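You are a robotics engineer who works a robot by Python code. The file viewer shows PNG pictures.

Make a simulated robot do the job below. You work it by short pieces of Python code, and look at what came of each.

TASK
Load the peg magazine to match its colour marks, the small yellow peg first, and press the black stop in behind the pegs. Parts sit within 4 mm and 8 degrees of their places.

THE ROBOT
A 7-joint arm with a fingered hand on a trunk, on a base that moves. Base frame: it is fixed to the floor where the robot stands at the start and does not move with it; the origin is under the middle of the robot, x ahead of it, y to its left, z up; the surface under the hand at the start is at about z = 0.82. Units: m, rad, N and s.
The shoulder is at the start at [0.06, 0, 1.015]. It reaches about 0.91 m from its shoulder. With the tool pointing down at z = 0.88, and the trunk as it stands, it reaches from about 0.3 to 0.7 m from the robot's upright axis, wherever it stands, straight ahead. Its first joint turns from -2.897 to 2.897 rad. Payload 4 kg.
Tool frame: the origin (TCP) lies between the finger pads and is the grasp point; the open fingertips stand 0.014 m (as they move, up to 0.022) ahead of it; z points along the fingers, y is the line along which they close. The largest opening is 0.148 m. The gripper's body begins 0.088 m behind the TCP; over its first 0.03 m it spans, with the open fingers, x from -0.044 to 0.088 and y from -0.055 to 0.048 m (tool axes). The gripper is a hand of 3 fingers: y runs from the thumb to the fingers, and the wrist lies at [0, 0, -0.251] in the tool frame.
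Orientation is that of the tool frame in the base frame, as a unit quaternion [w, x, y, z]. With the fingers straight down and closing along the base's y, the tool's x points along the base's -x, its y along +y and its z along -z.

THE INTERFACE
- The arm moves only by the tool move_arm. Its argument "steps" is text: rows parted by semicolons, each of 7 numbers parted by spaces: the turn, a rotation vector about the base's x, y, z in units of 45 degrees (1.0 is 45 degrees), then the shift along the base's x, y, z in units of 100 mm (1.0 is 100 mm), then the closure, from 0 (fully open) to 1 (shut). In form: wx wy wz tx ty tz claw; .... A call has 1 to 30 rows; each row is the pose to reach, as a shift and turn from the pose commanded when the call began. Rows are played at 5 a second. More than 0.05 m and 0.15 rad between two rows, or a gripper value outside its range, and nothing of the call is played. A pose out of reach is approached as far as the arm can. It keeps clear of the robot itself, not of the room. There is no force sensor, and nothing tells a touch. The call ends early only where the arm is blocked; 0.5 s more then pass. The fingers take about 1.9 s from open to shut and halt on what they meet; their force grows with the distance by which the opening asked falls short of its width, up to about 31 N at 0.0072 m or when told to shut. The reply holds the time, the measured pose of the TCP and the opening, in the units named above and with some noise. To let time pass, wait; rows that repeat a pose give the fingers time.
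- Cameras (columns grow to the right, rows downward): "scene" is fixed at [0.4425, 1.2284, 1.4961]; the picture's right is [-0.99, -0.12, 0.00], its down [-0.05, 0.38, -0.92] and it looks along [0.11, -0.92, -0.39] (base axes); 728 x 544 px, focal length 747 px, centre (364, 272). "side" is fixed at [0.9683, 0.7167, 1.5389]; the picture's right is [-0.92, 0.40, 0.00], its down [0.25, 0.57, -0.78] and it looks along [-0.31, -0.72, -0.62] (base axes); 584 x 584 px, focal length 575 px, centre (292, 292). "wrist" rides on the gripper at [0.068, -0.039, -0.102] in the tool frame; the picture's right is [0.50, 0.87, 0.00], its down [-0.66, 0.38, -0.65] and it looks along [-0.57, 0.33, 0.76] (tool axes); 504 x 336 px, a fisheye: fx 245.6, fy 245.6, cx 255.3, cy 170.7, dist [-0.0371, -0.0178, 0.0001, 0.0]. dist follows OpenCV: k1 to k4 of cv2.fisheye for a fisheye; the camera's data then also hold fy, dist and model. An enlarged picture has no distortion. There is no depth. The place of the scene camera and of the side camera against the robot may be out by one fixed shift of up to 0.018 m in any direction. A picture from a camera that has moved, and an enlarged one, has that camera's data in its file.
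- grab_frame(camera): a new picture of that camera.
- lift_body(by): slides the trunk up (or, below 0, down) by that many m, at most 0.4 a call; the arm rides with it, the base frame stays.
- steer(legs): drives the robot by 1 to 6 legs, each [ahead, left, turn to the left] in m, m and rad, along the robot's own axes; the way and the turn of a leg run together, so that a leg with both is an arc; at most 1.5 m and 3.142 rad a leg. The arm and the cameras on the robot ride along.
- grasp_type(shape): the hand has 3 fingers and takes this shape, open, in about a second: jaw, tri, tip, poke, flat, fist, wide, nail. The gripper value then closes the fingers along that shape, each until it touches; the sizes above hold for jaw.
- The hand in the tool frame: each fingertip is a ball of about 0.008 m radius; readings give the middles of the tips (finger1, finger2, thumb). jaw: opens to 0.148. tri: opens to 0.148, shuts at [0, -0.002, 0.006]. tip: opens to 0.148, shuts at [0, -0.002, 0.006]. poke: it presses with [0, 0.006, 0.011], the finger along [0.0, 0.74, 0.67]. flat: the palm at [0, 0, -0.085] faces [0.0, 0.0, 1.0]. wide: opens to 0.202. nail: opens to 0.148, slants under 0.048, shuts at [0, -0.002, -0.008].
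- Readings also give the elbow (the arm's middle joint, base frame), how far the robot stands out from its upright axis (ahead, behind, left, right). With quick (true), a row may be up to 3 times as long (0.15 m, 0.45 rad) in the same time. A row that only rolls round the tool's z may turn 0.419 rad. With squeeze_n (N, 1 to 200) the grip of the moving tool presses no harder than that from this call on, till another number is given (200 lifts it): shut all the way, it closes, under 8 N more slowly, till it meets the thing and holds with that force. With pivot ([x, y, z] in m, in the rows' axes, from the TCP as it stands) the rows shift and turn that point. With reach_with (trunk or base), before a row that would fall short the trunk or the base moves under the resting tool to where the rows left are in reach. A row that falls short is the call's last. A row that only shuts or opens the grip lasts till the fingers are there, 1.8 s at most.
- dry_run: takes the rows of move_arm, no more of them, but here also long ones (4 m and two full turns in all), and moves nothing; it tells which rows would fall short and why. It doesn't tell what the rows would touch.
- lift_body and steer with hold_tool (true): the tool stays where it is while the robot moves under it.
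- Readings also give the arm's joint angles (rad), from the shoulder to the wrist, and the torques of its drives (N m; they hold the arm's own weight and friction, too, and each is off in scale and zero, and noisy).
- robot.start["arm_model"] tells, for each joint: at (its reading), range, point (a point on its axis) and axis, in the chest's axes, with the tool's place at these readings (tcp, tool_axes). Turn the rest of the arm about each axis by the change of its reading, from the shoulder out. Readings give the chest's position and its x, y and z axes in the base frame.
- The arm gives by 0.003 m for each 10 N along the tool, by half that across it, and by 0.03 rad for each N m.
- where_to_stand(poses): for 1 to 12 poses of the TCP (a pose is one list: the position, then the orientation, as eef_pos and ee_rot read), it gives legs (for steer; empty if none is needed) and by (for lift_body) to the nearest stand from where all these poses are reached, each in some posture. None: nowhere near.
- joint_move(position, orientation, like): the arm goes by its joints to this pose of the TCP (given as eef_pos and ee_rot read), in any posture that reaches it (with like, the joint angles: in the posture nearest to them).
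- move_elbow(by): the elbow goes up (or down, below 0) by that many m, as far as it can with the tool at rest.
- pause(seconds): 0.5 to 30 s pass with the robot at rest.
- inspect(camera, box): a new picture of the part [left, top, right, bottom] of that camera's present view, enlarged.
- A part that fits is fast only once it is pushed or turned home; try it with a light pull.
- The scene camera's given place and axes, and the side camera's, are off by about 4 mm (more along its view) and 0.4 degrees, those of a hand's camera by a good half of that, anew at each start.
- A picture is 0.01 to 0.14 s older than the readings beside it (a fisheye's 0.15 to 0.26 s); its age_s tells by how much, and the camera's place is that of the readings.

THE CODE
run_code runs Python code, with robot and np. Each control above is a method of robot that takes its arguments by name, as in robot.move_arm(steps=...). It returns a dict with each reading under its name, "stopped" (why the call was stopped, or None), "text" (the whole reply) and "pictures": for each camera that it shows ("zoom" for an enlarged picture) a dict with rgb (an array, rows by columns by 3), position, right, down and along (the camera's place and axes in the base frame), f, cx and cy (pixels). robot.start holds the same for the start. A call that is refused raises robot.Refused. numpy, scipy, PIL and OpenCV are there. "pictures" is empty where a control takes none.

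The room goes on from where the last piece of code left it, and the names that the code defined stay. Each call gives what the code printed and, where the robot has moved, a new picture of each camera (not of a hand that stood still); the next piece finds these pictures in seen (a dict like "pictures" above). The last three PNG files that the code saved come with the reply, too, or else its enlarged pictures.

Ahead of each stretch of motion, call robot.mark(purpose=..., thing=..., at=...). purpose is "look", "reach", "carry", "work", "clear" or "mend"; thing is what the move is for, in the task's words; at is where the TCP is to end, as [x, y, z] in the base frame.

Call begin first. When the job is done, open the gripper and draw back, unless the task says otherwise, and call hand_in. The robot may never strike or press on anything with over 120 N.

Request:
begin()

```text
The code runs in /workdir/runs/start0.
time_s: 0.0
eef_pos: [0.2395, -0.2181, 1.1166]
ee_rot: [0.0, -0.001, 1.0, 0.0]
grip_width: 0.1479
shape: jaw
fingertips: [[0.0715, 0.0411, 0.0058], [-0.0707, 0.0408, 0.0063], [0.0002, -0.0824, 0.0054]]
joint angles: [-0.325, -0.435, -0.834, 1.868, -0.318, 1.576, -2.035]
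joint torques: [-0.14, 2.24, 3.03, -6.07, -0.06, 0.08, 0.0]
elbow: [-0.0465, -0.0619, 1.3307]
trunk travel left (down, up): [-0.45, 0.14]
robot x, y, heading: [-0.0013, -0.0011, -0.003]
stands out: [0.322, 0.34, 0.324, 0.31]
chest position: [0.0002, 0.0016, 1.0148]
chest axes: [[1.0, 0.0, 0.0], [0.0, 1.0, 0.0], [0.0, 0.0, 1.0]]
at 0 s; pictures: scene, wrist, side
```

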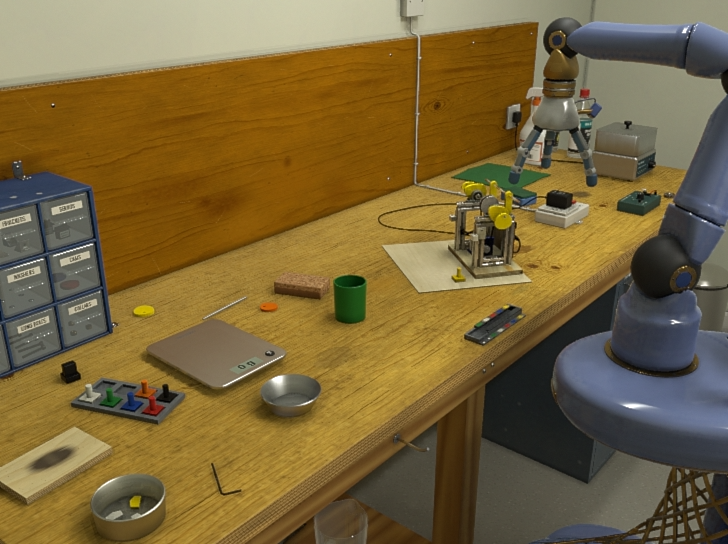

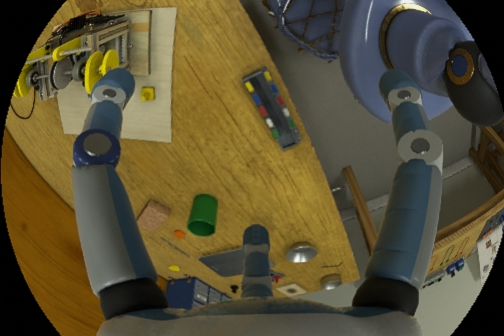

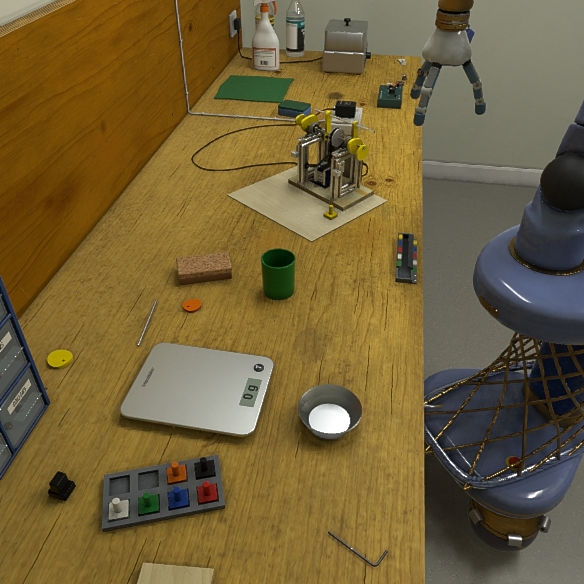

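```python
print(robot.start.keys())
print(robot.start['arm_model'])
from PIL import Image
def show(p,name):
    Image.fromarray(np.asarray(p['rgb']).astype(np.uint8)).save(name)
Z={}
for n,c,b in [('mag','side',[365,220,445,300]),('tray','side',[35,420,235,560]),('yel','side',[300,180,360,240])]:
    r=robot.inspect(camera=c,box=b); Z[n]=r['pictures']['zoom']; show(Z[n],n+'.png')
    print({k:v for k,v in Z[n].items() if k!='rgb'}, Z[n]['rgb'].shape)
```

```text
dict_keys(['stopped', 'text', 'time_s', 'eef_pos', 'ee_rot', 'grip_width', 'shape', 'fingertips', 'joint angles', 'joint torques', 'elbow', 'trunk travel left (down, up)', 'robot x, y, heading', 'stands out', 'chest position', 'chest axes', 'pictures', 'arm_model'])
{'at': [-0.32463, -0.43441, -0.83497, 1.86663, -0.3173, 1.57673, -2.03436], 'range': [[-2.86234, 2.86234], [-1.46608, 2.05949], [-2.56563, 2.56563], [0.03491, 2.56563], [-2.86234, 2.86234], [-2.00713, 2.00713], [-3.00197, 3.00197]], 'point': [[0.06, 0.0, -0.1617], [0.0601, 0.0, 0.0002], [0.0198, -0.0136, 0.0918], [-0.0445, -0.0638, 0.3158], [0.0428, -0.1201, 0.3511], [0.2395, -0.2185, 0.3524], [0.2395, -0.2185, 0.2824]], 'axis': [[0.0, 0.0, -1.0], [-0.319, 0.9478, 0.0], [-0.3989, -0.1343, 0.9071], [0.4232, 0.8506, 0.312], [0.8945, -0.4471, 0.0058], [0.4471, 0.8945, 0.0], [-0.0002, 0.0001, -1.0]], 'slides': [False, False, False, False, False, False, False], 'tcp': [0.2394, -0.2184, 0.1017], 'tool_axes': [[-1.0, 0.0, 0.0002], [0.0, 1.0, 0.0001], [-0.0002, 0.0001, -1.0]]}
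{'position': array([0.9683, 0.7167, 1.5389]), 'right': array([-0.9184,  0.3956,  0.    ]), 'down': array([ 0.2472,  0.5738, -0.7808]), 'along': array([-0.3089, -0.7171, -0.6248]), 'f': 4197.3, 'cx': -532.9, 'cy': 525.6, 'age_s': 0.076} (584, 584, 3)
{'position': array([0.9683, 0.7167, 1.5389]), 'right': array([-0.9184,  0.3956,  0.    ]), 'down': array([ 0.2472,  0.5738, -0.7808]), 'along': array([-0.3089, -0.7171, -0.6248]), 'f': 1678.9, 'cx': 750.4, 'cy': -268.6, 'age_s': 0.076} (584, 584, 3)
{'position': array([0.9683, 0.7167, 1.5389]), 'right': array([-0.9184,  0.3956,  0.    ]), 'down': array([ 0.2472,  0.5738, -0.7808]), 'along': array([-0.3089, -0.7171, -0.6248]), 'f': 5596.4, 'cx': -77.9, 'cy': 1090.1, 'age_s': 0.076} (584, 584, 3)
at 0 s; pictures: mag.png, tray.png, yel.png
```

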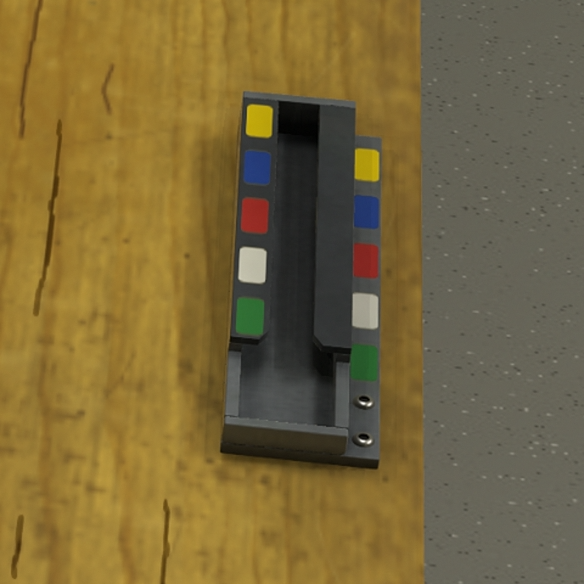

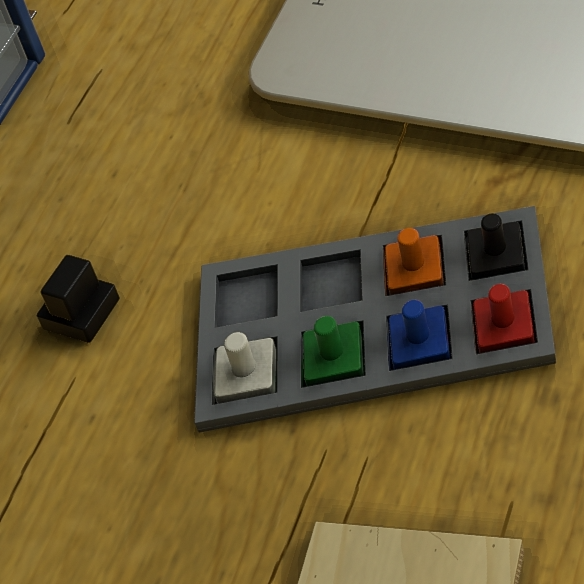

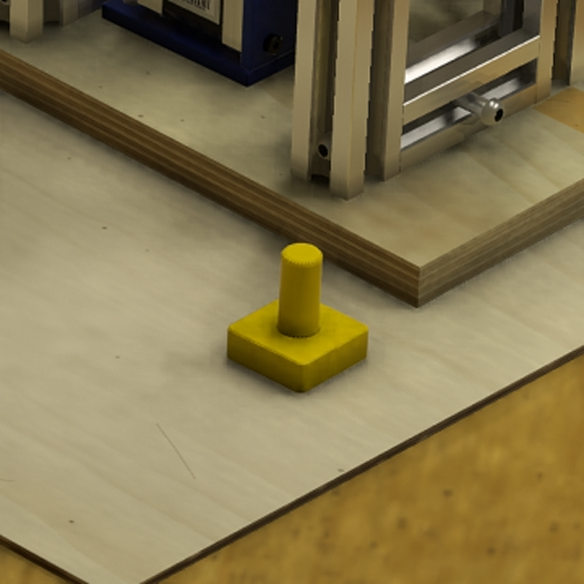

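```python
for n,c,b in [('mag2','scene',[450,285,540,360]),('tray2','scene',[45,340,205,440]),('yel2','scene',[425,245,495,300])]:
    r=robot.inspect(camera=c,box=b); Z[n]=r['pictures']['zoom']; show(Z[n],n+'.png')
    print({k:v for k,v in Z[n].items() if k!='rgb'}, Z[n]['rgb'].shape)
print({k:v for k,v in robot.start['pictures']['wrist'].items() if k!='rgb'})
```

```text
{'position': array([0.4425, 1.2284, 1.4961]), 'right': array([-0.9924, -0.1227,  0.    ]), 'down': array([-0.0474,  0.383 , -0.9225]), 'along': array([ 0.1132, -0.9155, -0.386 ]), 'f': 5420.5, 'cx': -586.2, 'cy': -94.3, 'age_s': 0.114} (544, 728, 3)
{'position': array([0.4425, 1.2284, 1.4961]), 'right': array([-0.9924, -0.1227,  0.    ]), 'down': array([-0.0474,  0.383 , -0.9225]), 'along': array([ 0.1132, -0.9155, -0.386 ]), 'f': 3400.3, 'cx': 1451.5, 'cy': -264.9, 'age_s': 0.114} (544, 728, 3)
{'position': array([0.4425, 1.2284, 1.4961]), 'right': array([-0.9924, -0.1227,  0.    ]), 'down': array([-0.0474,  0.383 , -0.9225]), 'along': array([ 0.1132, -0.9155, -0.386 ]), 'f': 7391.6, 'cx': -585.5, 'cy': 267.1, 'age_s': 0.114} (544, 728, 3)
{'position': array([ 0.171 , -0.2573,  1.2178]), 'right': array([-0.5   ,  0.866 ,  0.0017]), 'down': array([0.6558, 0.3773, 0.6539]), 'along': array([ 0.5657,  0.3279, -0.7567]), 'f': 245.6, 'cx': 255.3, 'cy': 170.7, 'fy': 245.6, 'dist': array([-0.0371, -0.0178,  0.0001,  0.    ]), 'model': 'fisheye', 'age_s': 0.185}
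at 0 s; pictures: mag2.png, tray2.png, yel2.png
```

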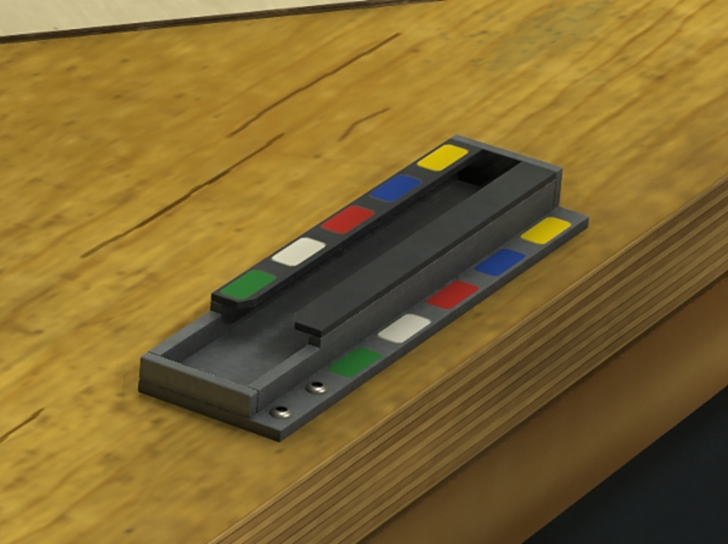

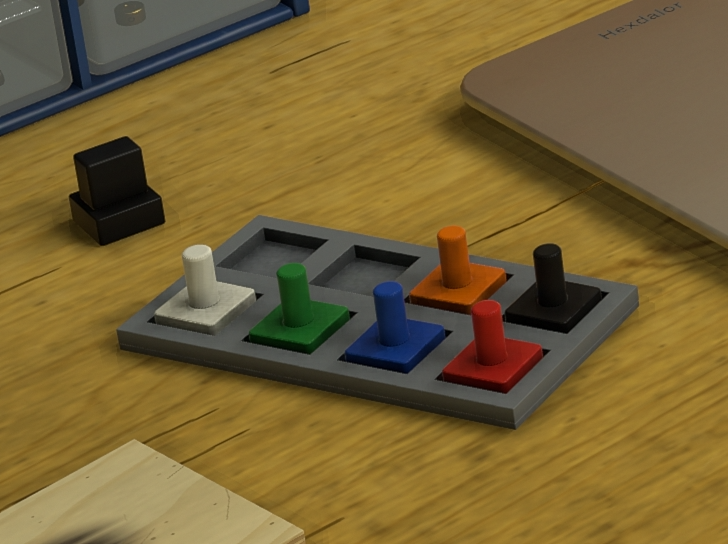

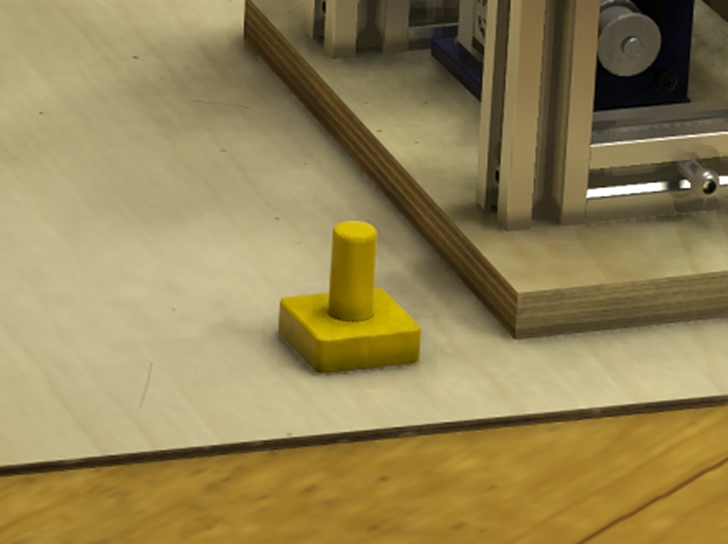

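```python
for n,c,b in [('magw','wrist',[220,60,325,160]),('yelw','wrist',[115,60,185,125]),('tin','scene',[85,465,175,544])]:
    r=robot.inspect(camera=c,box=b); Z[n]=r['pictures']['zoom']; show(Z[n],n+'.png')
    print({k:v for k,v in Z[n].items() if k!='rgb'}, Z[n]['rgb'].shape)
```

```text
{'position': array([ 0.171 , -0.2573,  1.2178]), 'right': array([-0.5   ,  0.866 ,  0.0017]), 'down': array([0.6558, 0.3773, 0.6539]), 'along': array([ 0.5657,  0.3279, -0.7567]), 'f': 1058.3, 'cx': 166.4, 'cy': 543.0, 'age_s': 0.185} (504, 504, 3)
{'position': array([ 0.171 , -0.2573,  1.2178]), 'right': array([-0.5   ,  0.866 ,  0.0017]), 'down': array([0.6558, 0.3773, 0.6539]), 'along': array([ 0.5657,  0.3279, -0.7567]), 'f': 1178.2, 'cx': 856.6, 'cy': 704.4, 'age_s': 0.185} (504, 504, 3)
{'position': array([0.4425, 1.2284, 1.4961]), 'right': array([-0.9924, -0.1227,  0.    ]), 'down': array([-0.0474,  0.383 , -0.9225]), 'along': array([ 0.1132, -0.9155, -0.386 ]), 'f': 5146.1, 'cx': 1975.3, 'cy': -1329.0, 'age_s': 0.114} (544, 728, 3)
at 0 s; pictures: magw.png, yelw.png, tin.png
```

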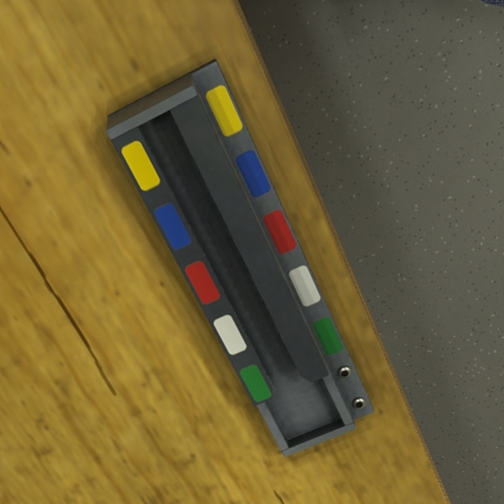

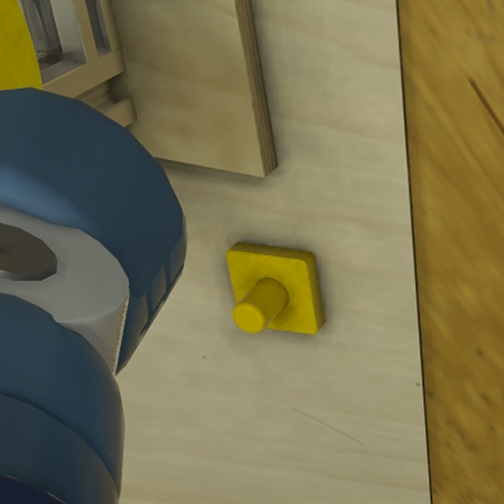

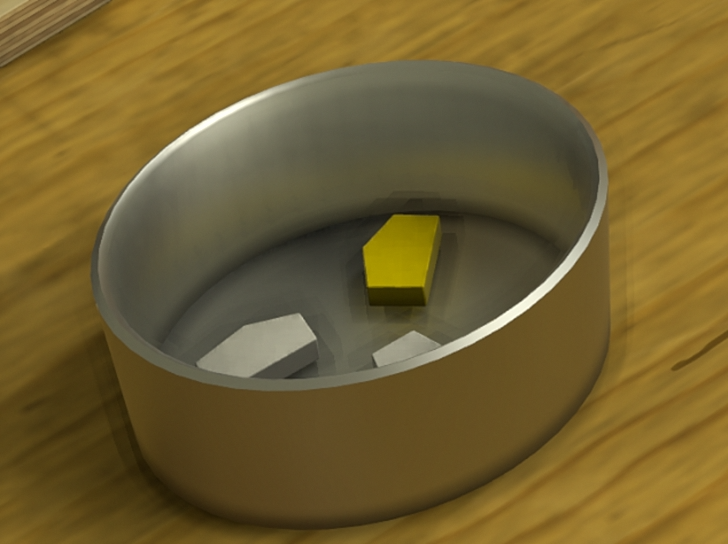

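```python
import cv2
from scipy.spatial.transform import Rotation as Rot
from scipy.optimize import least_squares
np.set_printoptions(precision=4,suppress=True,linewidth=150)
def ray(p,uv):
    u,v=uv
    x=(u-p['cx'])/p['f']; y=(v-p['cy'])/p.get('fy',p['f'])
    if p.get('model')=='fisheye':
        q=cv2.fisheye.undistortPoints(np.array([[[x,y]]],float),np.eye(3),np.array(p['dist'],float))[0,0]; x,y=q
    d=np.array(p['right'])*x+np.array(p['down'])*y+np.array(p['along'])
    return np.array(p['position'],float),d/np.linalg.norm(d)
def proj(p,X):
    X=np.atleast_2d(X)-np.array(p['position'])
    c=np.stack([X@np.array(p['right']),X@np.array(p['down']),X@np.array(p['along'])],1)
    xy=c[:,:2]/c[:,2:]
    if p.get('model')=='fisheye':
        r=np.linalg.norm(xy,axis=1); th=np.arctan(r); k=p['dist']
        thd=th*(1+k[0]*th**2+k[1]*th**4+k[2]*th**6+k[3]*th**8); xy=xy*(thd/np.maximum(r,1e-9))[:,None]
    return xy*p['f']+[p['cx'],p['cy']]
def onz(p,uv,z):
    o,d=ray(p,uv); return o+d*(z-o[2])/d[2]
def tri(obs):
    A=np.zeros((3,3));b=np.zeros(3);rs=[]
    for p,uv in obs:
        o,d=ray(p,uv);M=np.eye(3)-np.outer(d,d);A+=M;b+=M@o;rs.append((o,M))
    X=np.linalg.solve(A,b)
    return X,[round(1000*np.linalg.norm(M@(X-o)),1) for o,M in rs]
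def blob(p,uv,tol=28):
    im=cv2.GaussianBlur(np.asarray(p['rgb']).astype(np.float32),(0,0),1.0)
    u,v=int(uv[0]),int(uv[1]); c=im[v-2:v+3,u-2:u+3].reshape(-1,3).mean(0)
    m=(np.linalg.norm(im-c,axis=2)<tol).astype(np.uint8)
    n,l,s,ce=cv2.connectedComponentsWithStats(m)
    return ce[l[v,u]],s[l[v,u],4]
M={'mag':[(259,121),(257,167),(255,215),(252,265),(250,316),(367,164),(366,212),(365,260),(365,311),(364,362),(365,401),(364,439)],
'mag2':[(442,157),(396,188),(348,219),(298,252),(247,285),(546,231),(499,262),(452,294),(404,328),(355,361),(317,386),(281,411)],
'magw':[(140,165),(173,227),(202,283),(230,335),(256,383),(224,110),(253,173),(280,232),(305,285),(328,335),(345,371),(359,403)]}
for i in range(10):
    print(i,[ (blob(Z[k],M[k][i],35)) for k in M])
for i in range(12):
    print(i,tri([(Z[k],M[k][i]) for k in ['mag','mag2']]),tri([(Z[k],M[k][i]) for k in M]))
print('yel top',tri([(Z['yel'],(301,253)),(Z['yel2'],(354,231))]),tri([(Z['yel'],(301,253)),(Z['yel2'],(354,231)),(Z['yelw'],(249,318))]))
T={'white':[(236,341),(197,252)],'green':[(325,324),(291,270)],'blue':[(413,308),(388,289)],'red':[(500,291),(486,307)],'orange':[(408,235),(452,233)],'black':[(491,221),(548,250)]}
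for k,v in T.items(): print(k,tri([(Z['tray'],v[0]),(Z['tray2'],v[1])]))
```

```text
0 [(array([258.8068, 120.5899]), np.int32(673)), (array([441.9879, 157.1762]), np.int32(579)), (array([140.1543, 165.2807]), np.int32(862))]
1 [(array([256.6236, 167.1205]), np.int32(813)), (array([395.2746, 187.8169]), np.int32(721)), (array([172.2886, 226.0422]), np.int32(901))]
2 [(array([254.2396, 215.2457]), np.int32(814)), (array([347.1055, 219.18  ]), np.int32(711)), (array([201.9892, 282.2551]), np.int32(741))]
3 [(array([251.8443, 264.7559]), np.int32(803)), (array([297.9167, 251.3319]), np.int32(696)), (array([229.5063, 334.454 ]), np.int32(630))]
4 [(array([249.4852, 315.8794]), np.int32(1045)), (array([247.8991, 284.0876]), np.int32(902)), (array([255.1326, 382.9224]), np.int32(709))]
5 [(array([366.5265, 164.5   ]), np.int32(642)), (array([546.2465, 230.3204]), np.int32(568)), (array([224.645 , 109.6888]), np.int32(845))]
6 [(array([365.9   , 211.6513]), np.int32(800)), (array([499.4792, 261.953 ]), np.int32(745)), (array([253.0396, 173.0011]), np.int32(909))]
7 [(array([365.3316, 260.457 ]), np.int32(790)), (array([452.4833, 294.585 ]), np.int32(718)), (array([279.8587, 231.144 ]), np.int32(757))]
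8 [(array([364.995 , 310.4192]), np.int32(804)), (array([405.1157, 328.2152]), np.int32(683)), (array([305.4686, 284.8119]), np.int32(606))]
9 [(array([363.2287, 362.5029]), np.int32(1032)), (array([353.7155, 361.6838]), np.int32(914)), (array([326.9407, 336.062 ]), np.int32(742))]
0 (array([ 0.3261, -0.1685,  0.8439]), [np.float64(1.9), np.float64(1.9)]) (array([ 0.3143, -0.1898,  0.8295]), [np.float64(3.9), np.float64(10.7), np.float64(8.0)])
1 (array([ 0.3396, -0.1476,  0.8435]), [np.float64(1.8), np.float64(1.8)]) (array([ 0.3288, -0.1671,  0.8299]), [np.float64(3.5), np.float64(10.2), np.float64(7.8)])
2 (array([ 0.3535, -0.1262,  0.8435]), [np.float64(1.8), np.float64(1.8)]) (array([ 0.3431, -0.1451,  0.83  ]), [np.float64(3.5), np.float64(10.0), np.float64(7.6)])
3 (array([ 0.3675, -0.105 ,  0.8431]), [np.float64(1.7), np.float64(1.7)]) (array([ 0.3576, -0.1228,  0.8299]), [np.float64(3.2), np.float64(9.8), np.float64(7.6)])
4 (array([ 0.3815, -0.0834,  0.8432]), [np.float64(1.6), np.float64(1.6)]) (array([ 0.3719, -0.1006,  0.83  ]), [np.float64(3.0), np.float64(9.8), np.float64(7.7)])
5 (array([ 0.2976, -0.1505,  0.8316]), [np.float64(1.7), np.float64(1.7)]) (array([ 0.2852, -0.1709,  0.8175]), [np.float64(3.8), np.float64(10.7), np.float64(8.4)])
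6 (array([ 0.3118, -0.1289,  0.8316]), [np.float64(1.8), np.float64(1.8)]) (array([ 0.2998, -0.1487,  0.8176]), [np.float64(3.8), np.float64(10.7), np.float64(8.4)])
7 (array([ 0.3256, -0.108 ,  0.8315]), [np.float64(1.8), np.float64(1.8)]) (array([ 0.3143, -0.1264,  0.818 ]), [np.float64(3.5), np.float64(10.3), np.float64(8.3)])
8 (array([ 0.3393, -0.0865,  0.8312]), [np.float64(1.9), np.float64(1.9)]) (array([ 0.3284, -0.1043,  0.8177]), [np.float64(3.4), np.float64(10.3), np.float64(8.2)])
9 (array([ 0.3531, -0.0657,  0.8311]), [np.float64(1.9), np.float64(1.9)]) (array([ 0.3426, -0.0824,  0.818 ]), [np.float64(3.3), np.float64(10.1), np.float64(8.2)])
10 (array([ 0.3635, -0.0491,  0.8317]), [np.float64(1.9), np.float64(1.9)]) (array([ 0.3533, -0.0656,  0.8185]), [np.float64(3.2), np.float64(10.1), np.float64(8.1)])
11 (array([ 0.3731, -0.0346,  0.8314]), [np.float64(1.9), np.float64(1.9)]) (array([ 0.3634, -0.0502,  0.8186]), [np.float64(3.1), np.float64(9.8), np.float64(7.9)])
yel top (array([ 0.422 , -0.3218,  0.8608]), [np.float64(1.5), np.float64(1.5)]) (array([ 0.4122, -0.3504,  0.8444]), [np.float64(4.9), np.float64(10.4), np.float64(6.4)])
white (array([1.0148, 0.2444, 0.8583]), [np.float64(0.2), np.float64(0.2)])
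green (array([0.9765, 0.2516, 0.858 ]), [np.float64(0.2), np.float64(0.2)])
blue (array([0.9379, 0.2587, 0.8575]), [np.float64(0.5), np.float64(0.5)])
red (array([0.8991, 0.2662, 0.8578]), [np.float64(0.4), np.float64(0.4)])
orange (array([0.9304, 0.2199, 0.8575]), [np.float64(0.5), np.float64(0.5)])
black (array([0.8918, 0.2276, 0.8575]), [np.float64(0.9), np.float64(0.9)])
at 0 s; pictures: none, as the robot has not moved
```

```python
for n,c,b in [('h1','side',[400,45,500,145]),('h2','scene',[495,110,615,200])]:
    r=robot.inspect(camera=c,box=b); Z[n]=r['pictures']['zoom']
def R_of(q): return Rot.from_quat([q[1],q[2],q[3],q[0]]).as_matrix()
st=robot.start
tips=np.array(st['eef_pos'])+np.array(st['fingertips'])@R_of(st['ee_rot']).T
print(tips)
for n in ['h1','h2']:
    im=np.asarray(Z[n]['rgb']).astype(np.uint8).copy()
    uv=proj(Z[n],tips);print(uv)
    for u,t in zip(uv,tips):
        rr=0.008*Z[n]['f']/np.linalg.norm(t-Z[n]['position'])
        cv2.circle(im,tuple(int(x) for x in u),int(rr),(255,0,0),1)
    Image.fromarray(im).save(n+'.png')
```

```text
[[ 0.1679 -0.1771  1.1108]
 [ 0.3101 -0.1772  1.1103]
 [ 0.2395 -0.3005  1.1112]]
[[477.6324 348.6525]
 [126.7491 413.0538]
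 [102.9652 261.0591]]
[[640.6325 432.8432]
 [175.5335 419.1304]
 [361.7683 325.0889]]
at 0 s; pictures: h1.png, h2.png
```

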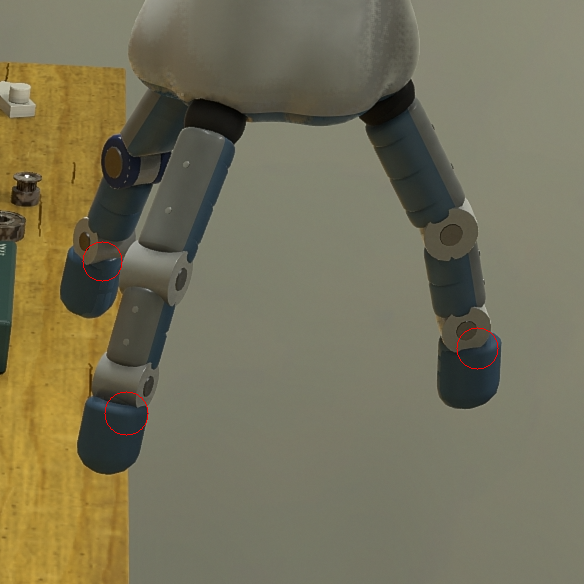

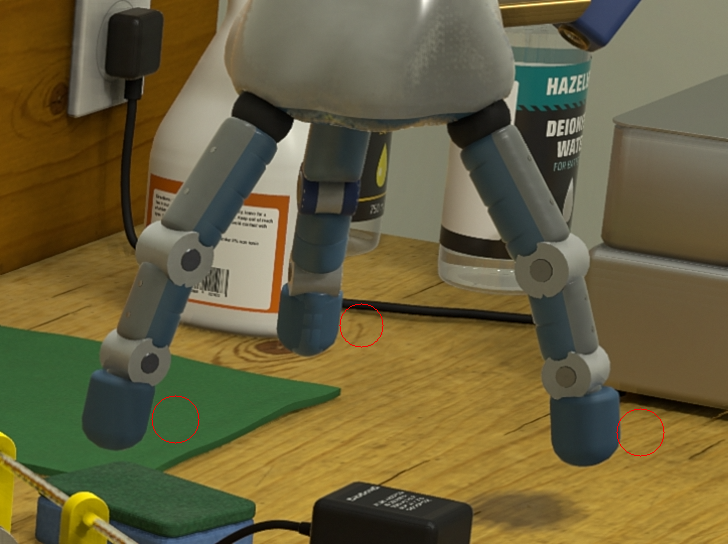

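```python
for k in M:
    for i in range(10): M[k][i]=tuple(blob(Z[k],M[k][i],35)[0])
CAM={'mag':'side','tray':'side','yel':'side','h1':'side','mag2':'scene','tray2':'scene','yel2':'scene','h2':'scene','tin':'scene','magw':'wrist','yelw':'wrist'}
OBS=[] # (pic, point, uv, sigma px)
for k in M:
    for i in range(12): OBS.append((k,'m%d'%i,M[k][i],1.5 if i<10 else 3))
for k,uv in [('yel',(301,253)),('yel2',(354,231)),('yelw',(249,318))]: OBS.append((k,'yel',uv,2))
for k,v in T.items(): OBS+= [('tray',k,v[0],1.5),('tray2',k,v[1],1.5)]
for k,l in [('h1',[(468,384),(108,449),(87,294)]),('h2',[(584,440),(114,424),(306,331)])]:
    for i,uv in enumerate(l): OBS.append((k,'tip%d'%i,uv,4))
KNOWN={'tip%d'%i:(tips[i],0.001) for i in range(3)}
PAR=np.zeros(21)
def fix(p,cam,par=None):
    par=PAR if par is None else par
    q=dict(p); B=np.stack([p['right'],p['down'],p['along']],1).astype(float)
    U,_,Vt=np.linalg.svd(B);B=U@Vt
    i={'scene':3,'side':9,'wrist':15}[cam]
    q['position']=np.array(p['position'])+B@par[i:i+3]+(par[:3] if cam!='wrist' else 0)
    B=B@Rot.from_rotvec(par[i+3:i+6]).as_matrix()
    q['right'],q['down'],q['along']=B.T
    return q
def bundle(extra=None):
    global PAR,P
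    names=sorted({o[1] for o in OBS})
    X0=[]
    for n in names:
        ob=[(fix(Z[k],CAM[k]),uv) for k,m,uv,s in OBS if m==n]
        X0.append(KNOWN[n][0] if n in KNOWN else tri(ob)[0])
    sig=np.array([.01]*3+[.003,.003,.005,.005,.005,.005]*2+[.0015,.0015,.0025,.003,.003,.003])
    def res(x):
        par=x[:21];X=dict(zip(names,x[21:].reshape(-1,3)))
        F={k:fix(Z[k],CAM[k],par) for k in {o[0] for o in OBS}}
        r=[par/sig]
        for k,m,uv,s in OBS: r.append((proj(F[k],X[m])[0]-uv)/s)
        for n,(v,s) in KNOWN.items():
            if n in X: r.append((X[n]-v)/s)
        if extra: r.append(extra(X))
        return np.concatenate(r)
    s=least_squares(res,np.concatenate([PAR,np.ravel(X0)]),x_scale=0.001)
    PAR=s.x[:21];P=dict(zip(names,s.x[21:].reshape(-1,3)))
    C=np.linalg.inv(s.jac.T@s.jac);sd=np.sqrt(np.diag(C))
    print('cost',s.cost,len(s.fun));print(PAR)
    return dict(zip(names,sd[21:].reshape(-1,3)))
def ex(X):
    a=np.array([X['m%d'%i][2] for i in range(5)]);b=np.array([X['m%d'%i][2] for i in range(5,10)]);c=np.array([X[k][2] for k in T]+[X['yel'][2]-0.002])
    return np.concatenate([(a-a.mean())/.0002,(b-b.mean())/.0002,(c[:-1]-c[:-1].mean())/.0002,[(c[-1]-c[0])/0.003]])
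sd=bundle(ex)
for n in P: print(n,P[n],sd[n])
for n,c,b in [('stop','side',[35,460,90,515]),('stop2','scene',[45,350,97,392]),('under','scene',[300,300,728,544])]:
    r=robot.inspect(camera=c,box=b); Z[n]=r['pictures']['zoom']; CAM[n]=c; show(Z[n],n+'.png')
```

```text
cost 4.37469516190182 161
[-0.0116 -0.008   0.0033  0.0001  0.0012 -0.0008 -0.0017  0.0048 -0.0007  0.0002 -0.002   0.0014  0.0011  0.0005 -0.0032 -0.0005  0.0008 -0.0005
 -0.0012 -0.0003 -0.0014]
black [0.8771 0.2116 0.8528] [0.0035 0.0039 0.0026]
blue [0.9236 0.2433 0.8528] [0.0038 0.004  0.0026]
green [0.9628 0.2356 0.8528] [0.0039 0.0041 0.0026]
m0 [ 0.3043 -0.1916  0.8383] [0.0011 0.0015 0.0018]
m1 [ 0.3184 -0.1698  0.8383] [0.0011 0.0015 0.0018]
m10 [ 0.3426 -0.0698  0.8266] [0.0014 0.0019 0.002 ]
m11 [ 0.3525 -0.0547  0.8266] [0.0014 0.0019 0.002 ]
m2 [ 0.3326 -0.1481  0.8383] [0.0012 0.0015 0.0018]
m3 [ 0.3467 -0.1263  0.8383] [0.0012 0.0016 0.0018]
m4 [ 0.3608 -0.1047  0.8383] [0.0013 0.0016 0.0018]
m5 [ 0.2755 -0.173   0.8261] [0.0011 0.0015 0.0018]
m6 [ 0.2898 -0.1513  0.8261] [0.0011 0.0015 0.0018]
m7 [ 0.3039 -0.1295  0.8261] [0.0012 0.0016 0.0018]
m8 [ 0.3178 -0.1077  0.8261] [0.0012 0.0016 0.0018]
m9 [ 0.3324 -0.0862  0.8261] [0.0012 0.0016 0.0018]
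orange [0.916  0.2041 0.8528] [0.0037 0.0039 0.0026]
red [0.8846 0.2505 0.8528] [0.0036 0.0039 0.0026]
tip0 [ 0.1674 -0.1768  1.1108] [0.0008 0.0009 0.0008]
tip1 [ 0.3105 -0.1773  1.1103] [0.0008 0.0009 0.0008]
tip2 [ 0.2395 -0.3005  1.111 ] [0.0008 0.0009 0.0008]
white [1.0015 0.2282 0.8528] [0.0041 0.0041 0.0026]
yel [ 0.4008 -0.3486  0.8542] [0.0013 0.002  0.0019]
at 0 s; pictures: stop.png, stop2.png, under.png
```

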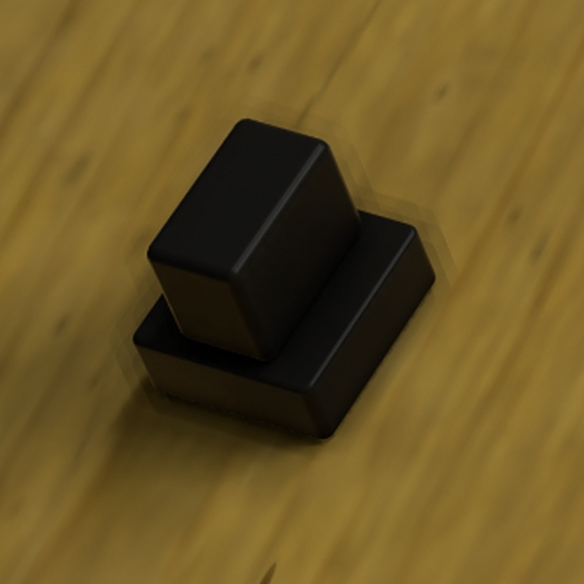

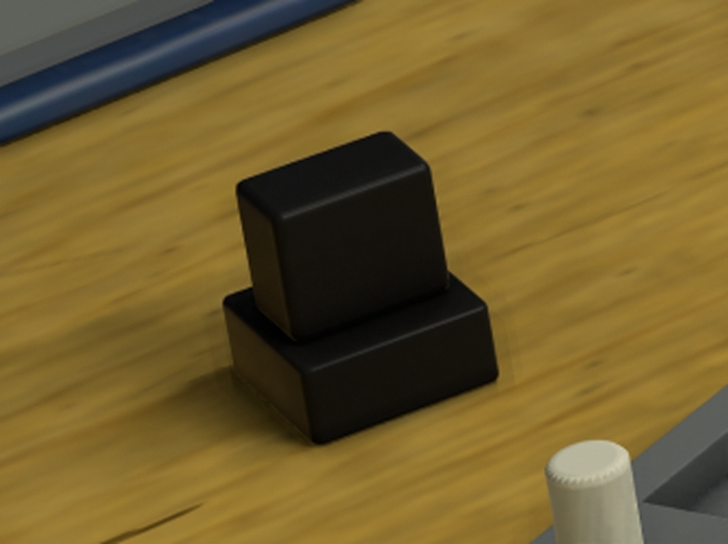

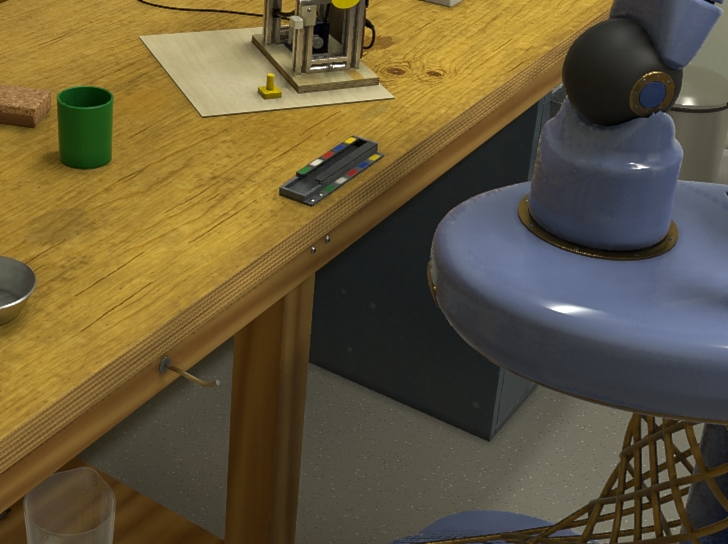

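```python
def F(k): return fix(Z[k],CAM[k])
def t2(*a): return tri([(F(k),uv) for k,uv in a])
U=P['m4']-P['m0']+P['m9']-P['m5'];U[2]=0;U/=np.linalg.norm(U);N=np.array([U[1],-U[0],0]);print(U,N,np.degrees(np.arctan2(U[1],U[0])))
def un(X): return np.array([X@U,X@N,X[2]])
def pr(n,r): print(n,r[0],'un',un(r[0]),[float(x) for x in r[1]])
for i in range(10): print(i,un(P['m%d'%i]))
pr('mag bottom corner near-right',t2(('mag',(378,468)),('mag2',(279,442))))
pr('mag flange top near-right',t2(('mag',(379,459)),('mag2',(279,432)),('magw',(373,410))))
pr('mag bottom near-left',t2(('mag',(221,452)),('mag2',(139,392))))
pr('endwall top left',t2(('mag',(223,425)),('mag2',(141,358)),('magw',(283,456))))
pr('endwall top right',t2(('mag',(347,430)),('mag2',(250,397)),('magw',(354,426))))
pr('bay inner left',t2(('mag',(239,417)),('mag2',(162,357)),('magw',(288,448))))
pr('bay inner right',t2(('mag',(335,421)),('mag2',(246,385)),('magw',(344,423))))
pr('far top left',t2(('mag',(244,92)),('mag2',(457,135))))
pr('far top right',t2(('mag',(355,101)),('mag2',(562,171))))
pr('slot end left',t2(('mag',(279,101)),('mag2',(485,149)),('magw',(139,125))))
pr('slot end right',t2(('mag',(319,105)),('mag2',(520,162)),('magw',(170,111))))
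pr('lip L end out',t2(('mag',(230,336)),('mag2',(212,293))))
pr('lip R end out',t2(('mag',(350,347)),('mag2',(321,330))))
pr('lip R end in',t2(('mag',(322,345)),('mag2',(296,322))))
print('stop')
for n,a,b in [('top A',(245,118),(238,182)),('top B',(326,140),(385,131)),('top C',(236,272),(280,217)),]:
    pass
for k,l in [('stop',[(245,118),(327,140),(236,273),(147,253)]),('stop2',[(386,130),(430,165),(280,218),(236,184)])]:
    print(k,[onz(F(k),uv,0.852) for uv in l])
pr('hook',t2(('under',(165,365)),('under',(165,365.1)))) if 0 else None
```

```text
[0.5468 0.8373 0.    ] [ 0.8373 -0.5468  0.    ] 56.855021734161525
0 [0.0059 0.3595 0.8383]
1 [0.0319 0.3595 0.8383]
2 [0.0579 0.3594 0.8383]
3 [0.0838 0.3594 0.8383]
4 [0.1096 0.3593 0.8383]
5 [0.0058 0.3253 0.8261]
6 [0.0318 0.3254 0.8261]
7 [0.0577 0.3253 0.8261]
8 [0.0836 0.325  0.8261]
9 [0.1096 0.3255 0.8261]
mag bottom corner near-right [ 0.3529 -0.0459  0.8223] un [0.1546 0.3206 0.8223] [0.2, 0.2]
mag flange top near-right [ 0.353  -0.0463  0.8251] un [0.1542 0.3209 0.8251] [0.3, 0.3, 0.1]
mag bottom near-left [ 0.3891 -0.0701  0.8218] un [0.154  0.3641 0.8218] [0.1, 0.1]
endwall top left [ 0.3896 -0.0701  0.8319] un [0.1543 0.3646 0.8319] [0.2, 0.5, 0.4]
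endwall top right [ 0.3606 -0.0525  0.8324] un [0.1532 0.3306 0.8324] [0.9, 0.9, 0.1]
bay inner left [ 0.3842 -0.0708  0.8324] un [0.1508 0.3605 0.8324] [0.1, 0.6, 0.7]
bay inner right [ 0.3615 -0.0574  0.8328] un [0.1496 0.3341 0.8328] [0.6, 0.6, 0.1]
far top left [ 0.2992 -0.2083  0.8377] un [-0.0108  0.3644  0.8377] [0.1, 0.1]
far top right [ 0.2706 -0.1902  0.8373] un [-0.0113  0.3306  0.8373] [0.5, 0.5]
slot end left [ 0.292  -0.1991  0.8381] un [-0.007   0.3533  0.8381] [0.3, 0.2, 0.2]
slot end right [ 0.2824 -0.1919  0.8381] un [-0.0063  0.3414  0.8381] [0.2, 0.2, 0.2]
lip L end out [ 0.3704 -0.0994  0.8375] un [0.1193 0.3645 0.8375] [0.1, 0.1]
lip R end out [ 0.342  -0.0811  0.8376] un [0.1191 0.3307 0.8376] [0.0, 0.0]
lip R end in [ 0.3484 -0.0855  0.8373] un [0.1189 0.3385 0.8373] [0.1, 0.1]
stop
stop [array([1.0671, 0.1505, 0.852 ]), array([1.0577, 0.1582, 0.852 ]), array([1.0705, 0.1739, 0.852 ]), array([1.0807, 0.1664, 0.852 ])]
stop2 [array([1.0676, 0.1499, 0.852 ]), array([1.0573, 0.1582, 0.852 ]), array([1.0703, 0.1739, 0.852 ]), array([1.0805, 0.1661, 0.852 ])]
at 0 s; pictures: none, as the robot has not moved
```

```python
def pz(k,l,z):
    X=np.array([onz(F(k),uv,z) for uv in l]); d=np.diff(np.vstack([X,X[:1]]),axis=0)
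    print(k,'z',z,'centre',X.mean(0),'len',np.linalg.norm(d,axis=1)*1000,'ang',np.degrees(np.arctan2(d[:,1],d[:,0]))%90); return X
pr('y front top',t2(('yel',(303,364)),('yel2',(318,341))))
pr('y front bottom',t2(('yel',(303,392)),('yel2',(318,373))))
pr('y right top',t2(('yel',(369,328)),('yel2',(421,328))))
pr('y left top',t2(('yel',(227,329)),('yel2',(279,299))))
pr('y stem foot',t2(('yel',(299,327)),('yel2',(350,311)),('yelw',(273,294))))
pz('yelw',[(227,248),(311,253),(319,335),(235,329)],0.834)
pz('yel2',[(278,299),(318,342),(422,328),(380,287)],0.834)
print('stem dia',42/Z['yel']['f']*np.linalg.norm(P['yel']-Z['yel']['position']))
print('tray')
pr('tray corner top',t2(('tray',(555,353)),('tray2',(516,409))))
pr('tray corner bot',t2(('tray',(555,363)),('tray2',(516,429))))
pr('tray corner top2',t2(('tray',(195,422)),('tray2',(117,331))))
pr('tray corner top3',t2(('tray',(202,265)),('tray2',(258,215))))
pr('tray corner top4',t2(('tray',(535,207)),('tray2',(638,286))))
pr('red corner',t2(('tray',(535,334)),('tray2',(503,378))))
pz('tray',[(195,422),(555,353),(535,207),(202,265)],0.831)
pz('tray',[(475,296),(528,287),(535,334),(480,344)],0.833)
print('stop')
for n,a,b in [('top',(245,118),(386,130)),('top',(327,140),(430,165)),('top',(236,273),(280,218)),('top',(147,253),(236,184)),
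  ('base top',(417,228),(488,306)),('base top',(311,389),(304,373)),('base top',(133,340),(222,298)),('base bot',(438,279),(499,378)),('base bot',(329,440),(318,445)),('knob foot',(270,363),(297,342))]:
    pr(n,t2(('stop',a),('stop2',b)))
for n,c,b in [('trayz','side',[95,445,230,540]),('tray2z','scene',[65,365,190,435]),('mach','side',[270,95,400,225])]:
    r=robot.inspect(camera=c,box=b); Z[n]=r['pictures']['zoom']; CAM[n]=c; show(Z[n],n+'.png')
```

```text
y front top [ 0.4078 -0.3313  0.8341] un [-0.0544  0.5226  0.8341] [0.3, 0.3]
y front bottom [ 0.4075 -0.3312  0.8262] un [-0.0545  0.5223  0.8262] [0.3, 0.3]
y right top [ 0.3848 -0.3412  0.8339] un [-0.0753  0.5087  0.8339] [0.1, 0.1]
y left top [ 0.4171 -0.3543  0.8339] un [-0.0686  0.5429  0.8339] [0.1, 0.1]
y stem foot [ 0.4007 -0.3482  0.8342] un [-0.0725  0.5259  0.8342] [0.3, 0.3, 0.1]
yelw z 0.834 centre [ 0.4001 -0.3485  0.834 ] len [26.715  28.2354 27.8697 27.989 ] ang [26.5873 18.4621 25.6841 16.0014]
yel2 z 0.834 centre [ 0.4009 -0.3475  0.834 ] len [25.6689 25.9322 24.8171 25.3614] ang [21.2293 25.189  22.4441 23.3385]
stem dia 0.010414597207938744
tray
tray corner top [0.8673 0.2755 0.8285] un [0.7049 0.5756 0.8285] [0.5, 0.5]
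tray corner bot [0.868  0.2757 0.8205] un [0.7054 0.5761 0.8205] [0.3, 0.3]
tray corner top2 [1.0272 0.2448 0.8283] un [0.7666 0.7262 0.8283] [0.1, 0.1]
tray corner top3 [1.0111 0.1645 0.8298] un [0.6906 0.7567 0.8298] [0.0, 0.0]
tray corner top4 [0.8517 0.1953 0.8293] un [0.6292 0.6064 0.8293] [0.5, 0.5]
red corner [0.8741 0.2672 0.8355] un [0.7017 0.5857 0.8355] [0.0, 0.0]
tray z 0.831 centre [0.9395 0.2216 0.831 ] len [161.8299  81.9875 161.8447  82.4871] ang [78.9589 78.9773 78.782  78.987 ]
tray z 0.833 centre [0.884  0.2505 0.833 ] len [25.2304 25.5576 25.5774 25.7627] ang [77.9981 80.0081 78.4795 79.222 ]
stop
top [1.067  0.151  0.8526] un [0.7098 0.8108 0.8526] [0.0, 0.0]
top [1.0577 0.1578 0.8517] un [0.7104 0.7993 0.8517] [0.1, 0.1]
top [1.0705 0.1737 0.8518] un [0.7307 0.8014 0.8518] [0.0, 0.0]
top [1.0806 0.1662 0.8519] un [0.73   0.8139 0.8519] [0.2, 0.2]
base top [1.0511 0.1608 0.8322] un [0.7093 0.7922 0.8322] [0.2, 0.2]
base top [1.0666 0.1804 0.8326] un [0.7343 0.7945 0.8326] [0.1, 0.1]
base top [1.0869 0.1638 0.8326] un [0.7314 0.8205 0.8326] [0.1, 0.1]
base bot [1.0508 0.1615 0.8214] un [0.7098 0.7916 0.8214] [0.3, 0.3]
base bot [1.0669 0.1803 0.8212] un [0.7343 0.7947 0.8212] [0.2, 0.2]
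knob foot [1.0708 0.1747 0.8334] un [0.7317 0.801  0.8334] [0.2, 0.2]
at 0 s; pictures: trayz.png, tray2z.png, mach.png
```

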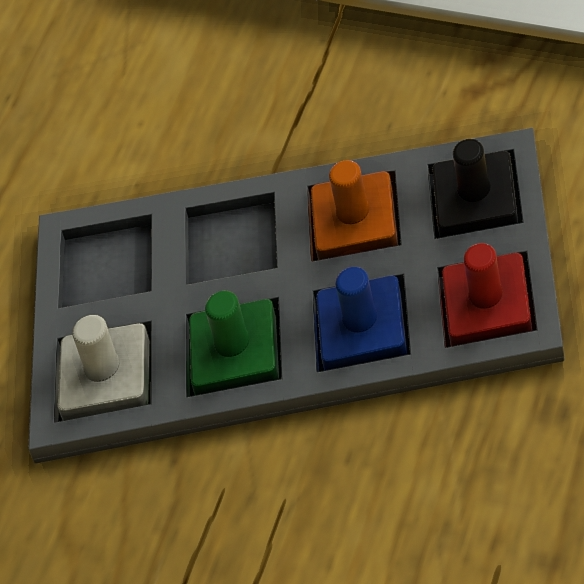

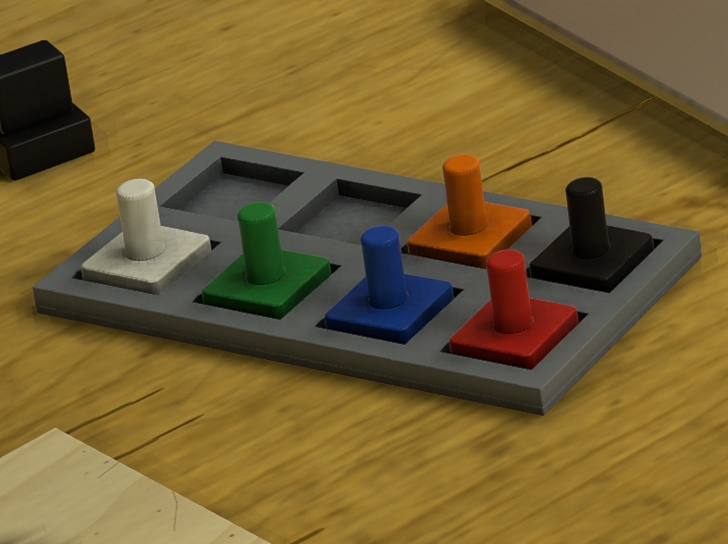

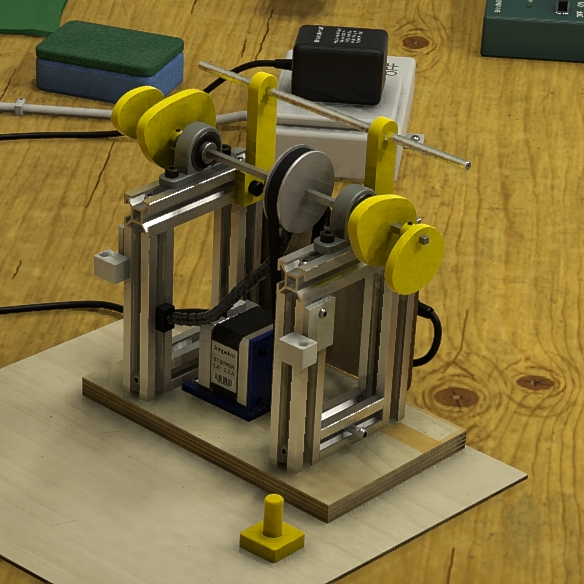

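```python
for n,c,b in [('base','side',[384,200,584,584]),('mach2','scene',[430,165,550,285]),('wunder','wrist',[260,0,504,336])]:
    r=robot.inspect(camera=c,box=b); Z[n]=r['pictures']['zoom']; CAM[n]=c; show(Z[n],n+'.png')
for c in ['scene','side','wrist']:
    Z['s_'+c]=robot.start['pictures'][c]; CAM['s_'+c]=c
print('table edge',[un(onz(F('s_side'),uv,0.822)) for uv in [(421,100),(422,300),(424,580)]],[un(onz(F('s_scene'),uv,0.822)) for uv in [(600,268),(200,523)]])
```

```text
table edge [array([-0.9032,  0.3116,  0.822 ]), array([0.204, 0.31 , 0.822]), array([0.7574, 0.3085, 0.822 ])] [array([-0.3572,  0.3138,  0.822 ]), array([0.8054, 0.3475, 0.822 ])]
at 0 s; pictures: base.png, mach2.png, wunder.png
```

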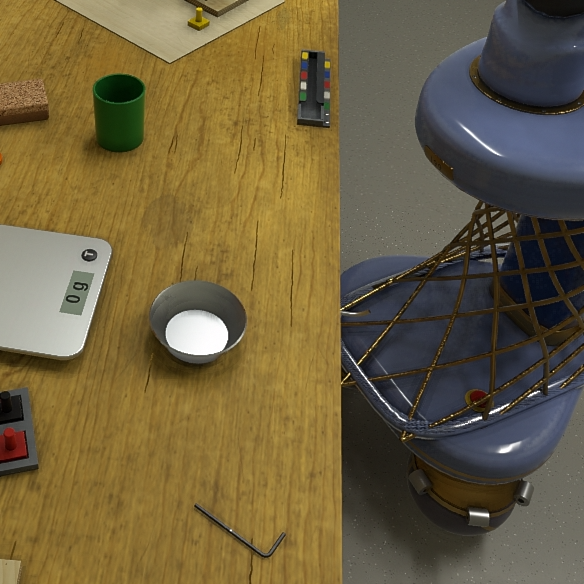

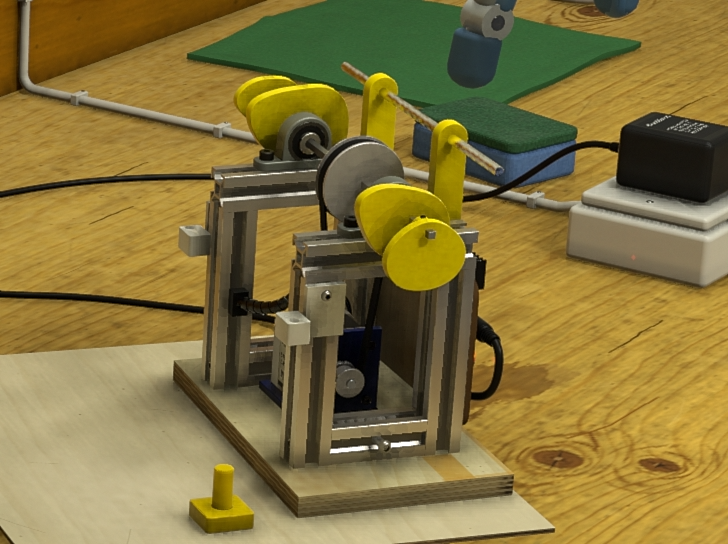

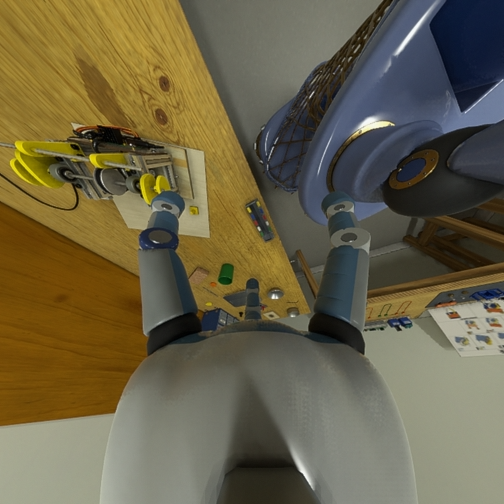

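```python
for n,a,b in [('shaft end',(424,240),(430,235)),('rod end',(468,166),(499,171)),('board corner',(329,509),(299,501)),('board corner2',(466,433),(513,476)),('cube',(298,342),(293,318)),('beam end',(283,262),(296,236)),('cam bottom',(406,294),(421,290))]:
    pr(n,t2(('mach',a),('mach2',b)))
pr('cup top',t2(('s_side',(278,259)),('s_scene',(350,282))))
pr('bowl',t2(('s_side',(330,409)),('s_scene',(291,389))))
# robot disc
pr('disc badge',t2(('s_side',(490,305)),('s_scene',(553,390))))
def onn(p,uv,n):
    o,d=ray(p,uv); return o+d*(n-o@N)/(d@N)
print('hook root',[un(onn(F('under'),(165,365),n)) for n in (0.31,0.34,0.37)])
print('leg right edge',[un(onn(F('under'),(300,400),n)) for n in (0.31,0.34,0.37,0.4)])
print('leg left edge',[un(onn(F('under'),(230,400),n)) for n in (0.34,0.37,0.4,0.45)])
print('cabinet corner',un(onz(F('under'),(492,440),0)),un(onz(F('under'),(310,362),0)),un(onz(F('under'),(540,382),0)))
print('shelf edge',[un(onz(F('under'),(150,490),z)) for z in (0.2,0.3,0.4,0.5)],[un(onz(F('under'),(226,535),z)) for z in (0.2,0.3,0.4,0.5)])
print('wheel',un(onz(F('s_side'),(512,530),0.05)),onz(F('s_side'),(512,530),0.05))
print('drawer front', un(onz(F('s_scene'),(112,335),0.822)),un(onz(F('s_scene'),(0,378),0.822)),un(onz(F('s_side'),(48,403),0.822)), un(onz(F('s_side'),(0,480),0.822)))
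pr('drawer top corner',t2(('s_side',(48,403)),('s_scene',(112,335))))
def Rdown(yaw):  # yaw: direction of tool y in the base
    y=np.array([np.cos(yaw),np.sin(yaw),0]);z=np.array([0,0,-1.]);return np.stack([np.cross(y,z),y,z],1)
def quat(R): q=Rot.from_matrix(R).as_quat(); return [q[3],q[0],q[1],q[2]]
for nm,X in [('stop',[1.069,0.162,0.85]),('white',[1.0015,0.2282,0.855]),('blue',[0.9236,0.2433,0.855])]:
    r=robot.where_to_stand(poses=[list(X)+quat(Rdown(np.pi/2))]); print(nm,r['text'])
r=robot.where_to_stand(poses=[list(X)+quat(Rdown(np.pi/2)) for X in [[1.0015,0.2282,0.855],[0.29,-0.18,0.855],[0.365,-0.075,0.855]]]); print(r['text'])
```

```text
shaft end [ 0.3068 -0.3757  0.9713] un [-0.1468  0.4623  0.9713] [0.1, 0.1]
rod end [ 0.275  -0.3913  1.0001] un [-0.1772  0.4442  1.0001] [0.0, 0.0]
board corner [ 0.3624 -0.3571  0.8349] un [-0.1009  0.4987  0.8349] [0.1, 0.1]
board corner2 [ 0.254  -0.4001  0.8362] un [-0.1961  0.4314  0.8362] [0.2, 0.2]
cube [ 0.37   -0.3887  0.9203] un [-0.1231  0.5223  0.9203] [0.2, 0.2]
beam end [ 0.3703 -0.4096  0.9564] un [-0.1405  0.534   0.9564] [0.2, 0.2]
cam bottom [ 0.3087 -0.3858  0.9382] un [-0.1543  0.4694  0.9382] [1.0, 1.0]
cup top [ 0.6201 -0.1393  0.8989] un [0.2224 0.5954 0.8989] [0.4, 0.4]
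bowl [0.6714 0.1982 0.852 ] un [0.533  0.4538 0.852 ] [1.2, 1.2]
disc badge [0.229  0.0407 0.7902] un [0.1593 0.1695 0.7902] [2.2, 2.2]
hook root [array([0.4339, 0.31  , 0.7683]), array([0.3939, 0.34  , 0.7328]), array([0.3538, 0.37  , 0.6974])]
leg right edge [array([0.1679, 0.31  , 0.5747]), array([0.115 , 0.34  , 0.5298]), array([0.062 , 0.37  , 0.4849]), array([0.009, 0.4  , 0.44 ])]
leg left edge [array([0.2712, 0.34  , 0.6194]), array([0.2255, 0.37  , 0.5787]), array([0.1797, 0.4   , 0.5379]), array([0.1035, 0.45  , 0.47  ])]
cabinet corner [-0.6352  0.3632  0.    ] [-0.6281  0.7444  0.    ] [-0.8607  0.3665  0.    ]
shelf edge [array([0.0563, 0.6152, 0.2   ]), array([0.1489, 0.5442, 0.3   ]), array([0.2414, 0.4731, 0.4   ]), array([0.334 , 0.4021, 0.5   ])] [array([0.0602, 0.4742, 0.2   ]), array([0.1525, 0.414 , 0.3   ]), array([0.2447, 0.3539, 0.4   ]), array([0.337 , 0.2937, 0.5   ])]
wheel [ 0.1962 -0.0427  0.05  ] [0.0715 0.1876 0.05  ]
drawer front [0.5822 0.8954 0.822 ] [0.7992 0.9026 0.822 ] [0.5768 0.906  0.822 ] [0.7199 0.9026 0.822 ]
drawer top corner [ 1.076  -0.0198  0.8133] un [0.5718 0.9118 0.8133] [1.2, 1.2]
stop legs: [[0.45, 0.45, 0.0]]
by: 0.1
white legs: [[0.45, 0.45, 0.0]]
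by: 0.1
blue legs: [[0.375, 0.375, 0.0]]
by: 0.1
legs: [[0.375, 0.375, 0.0]]
by: 0.1
at 0 s; pictures: scene, wrist, side
```

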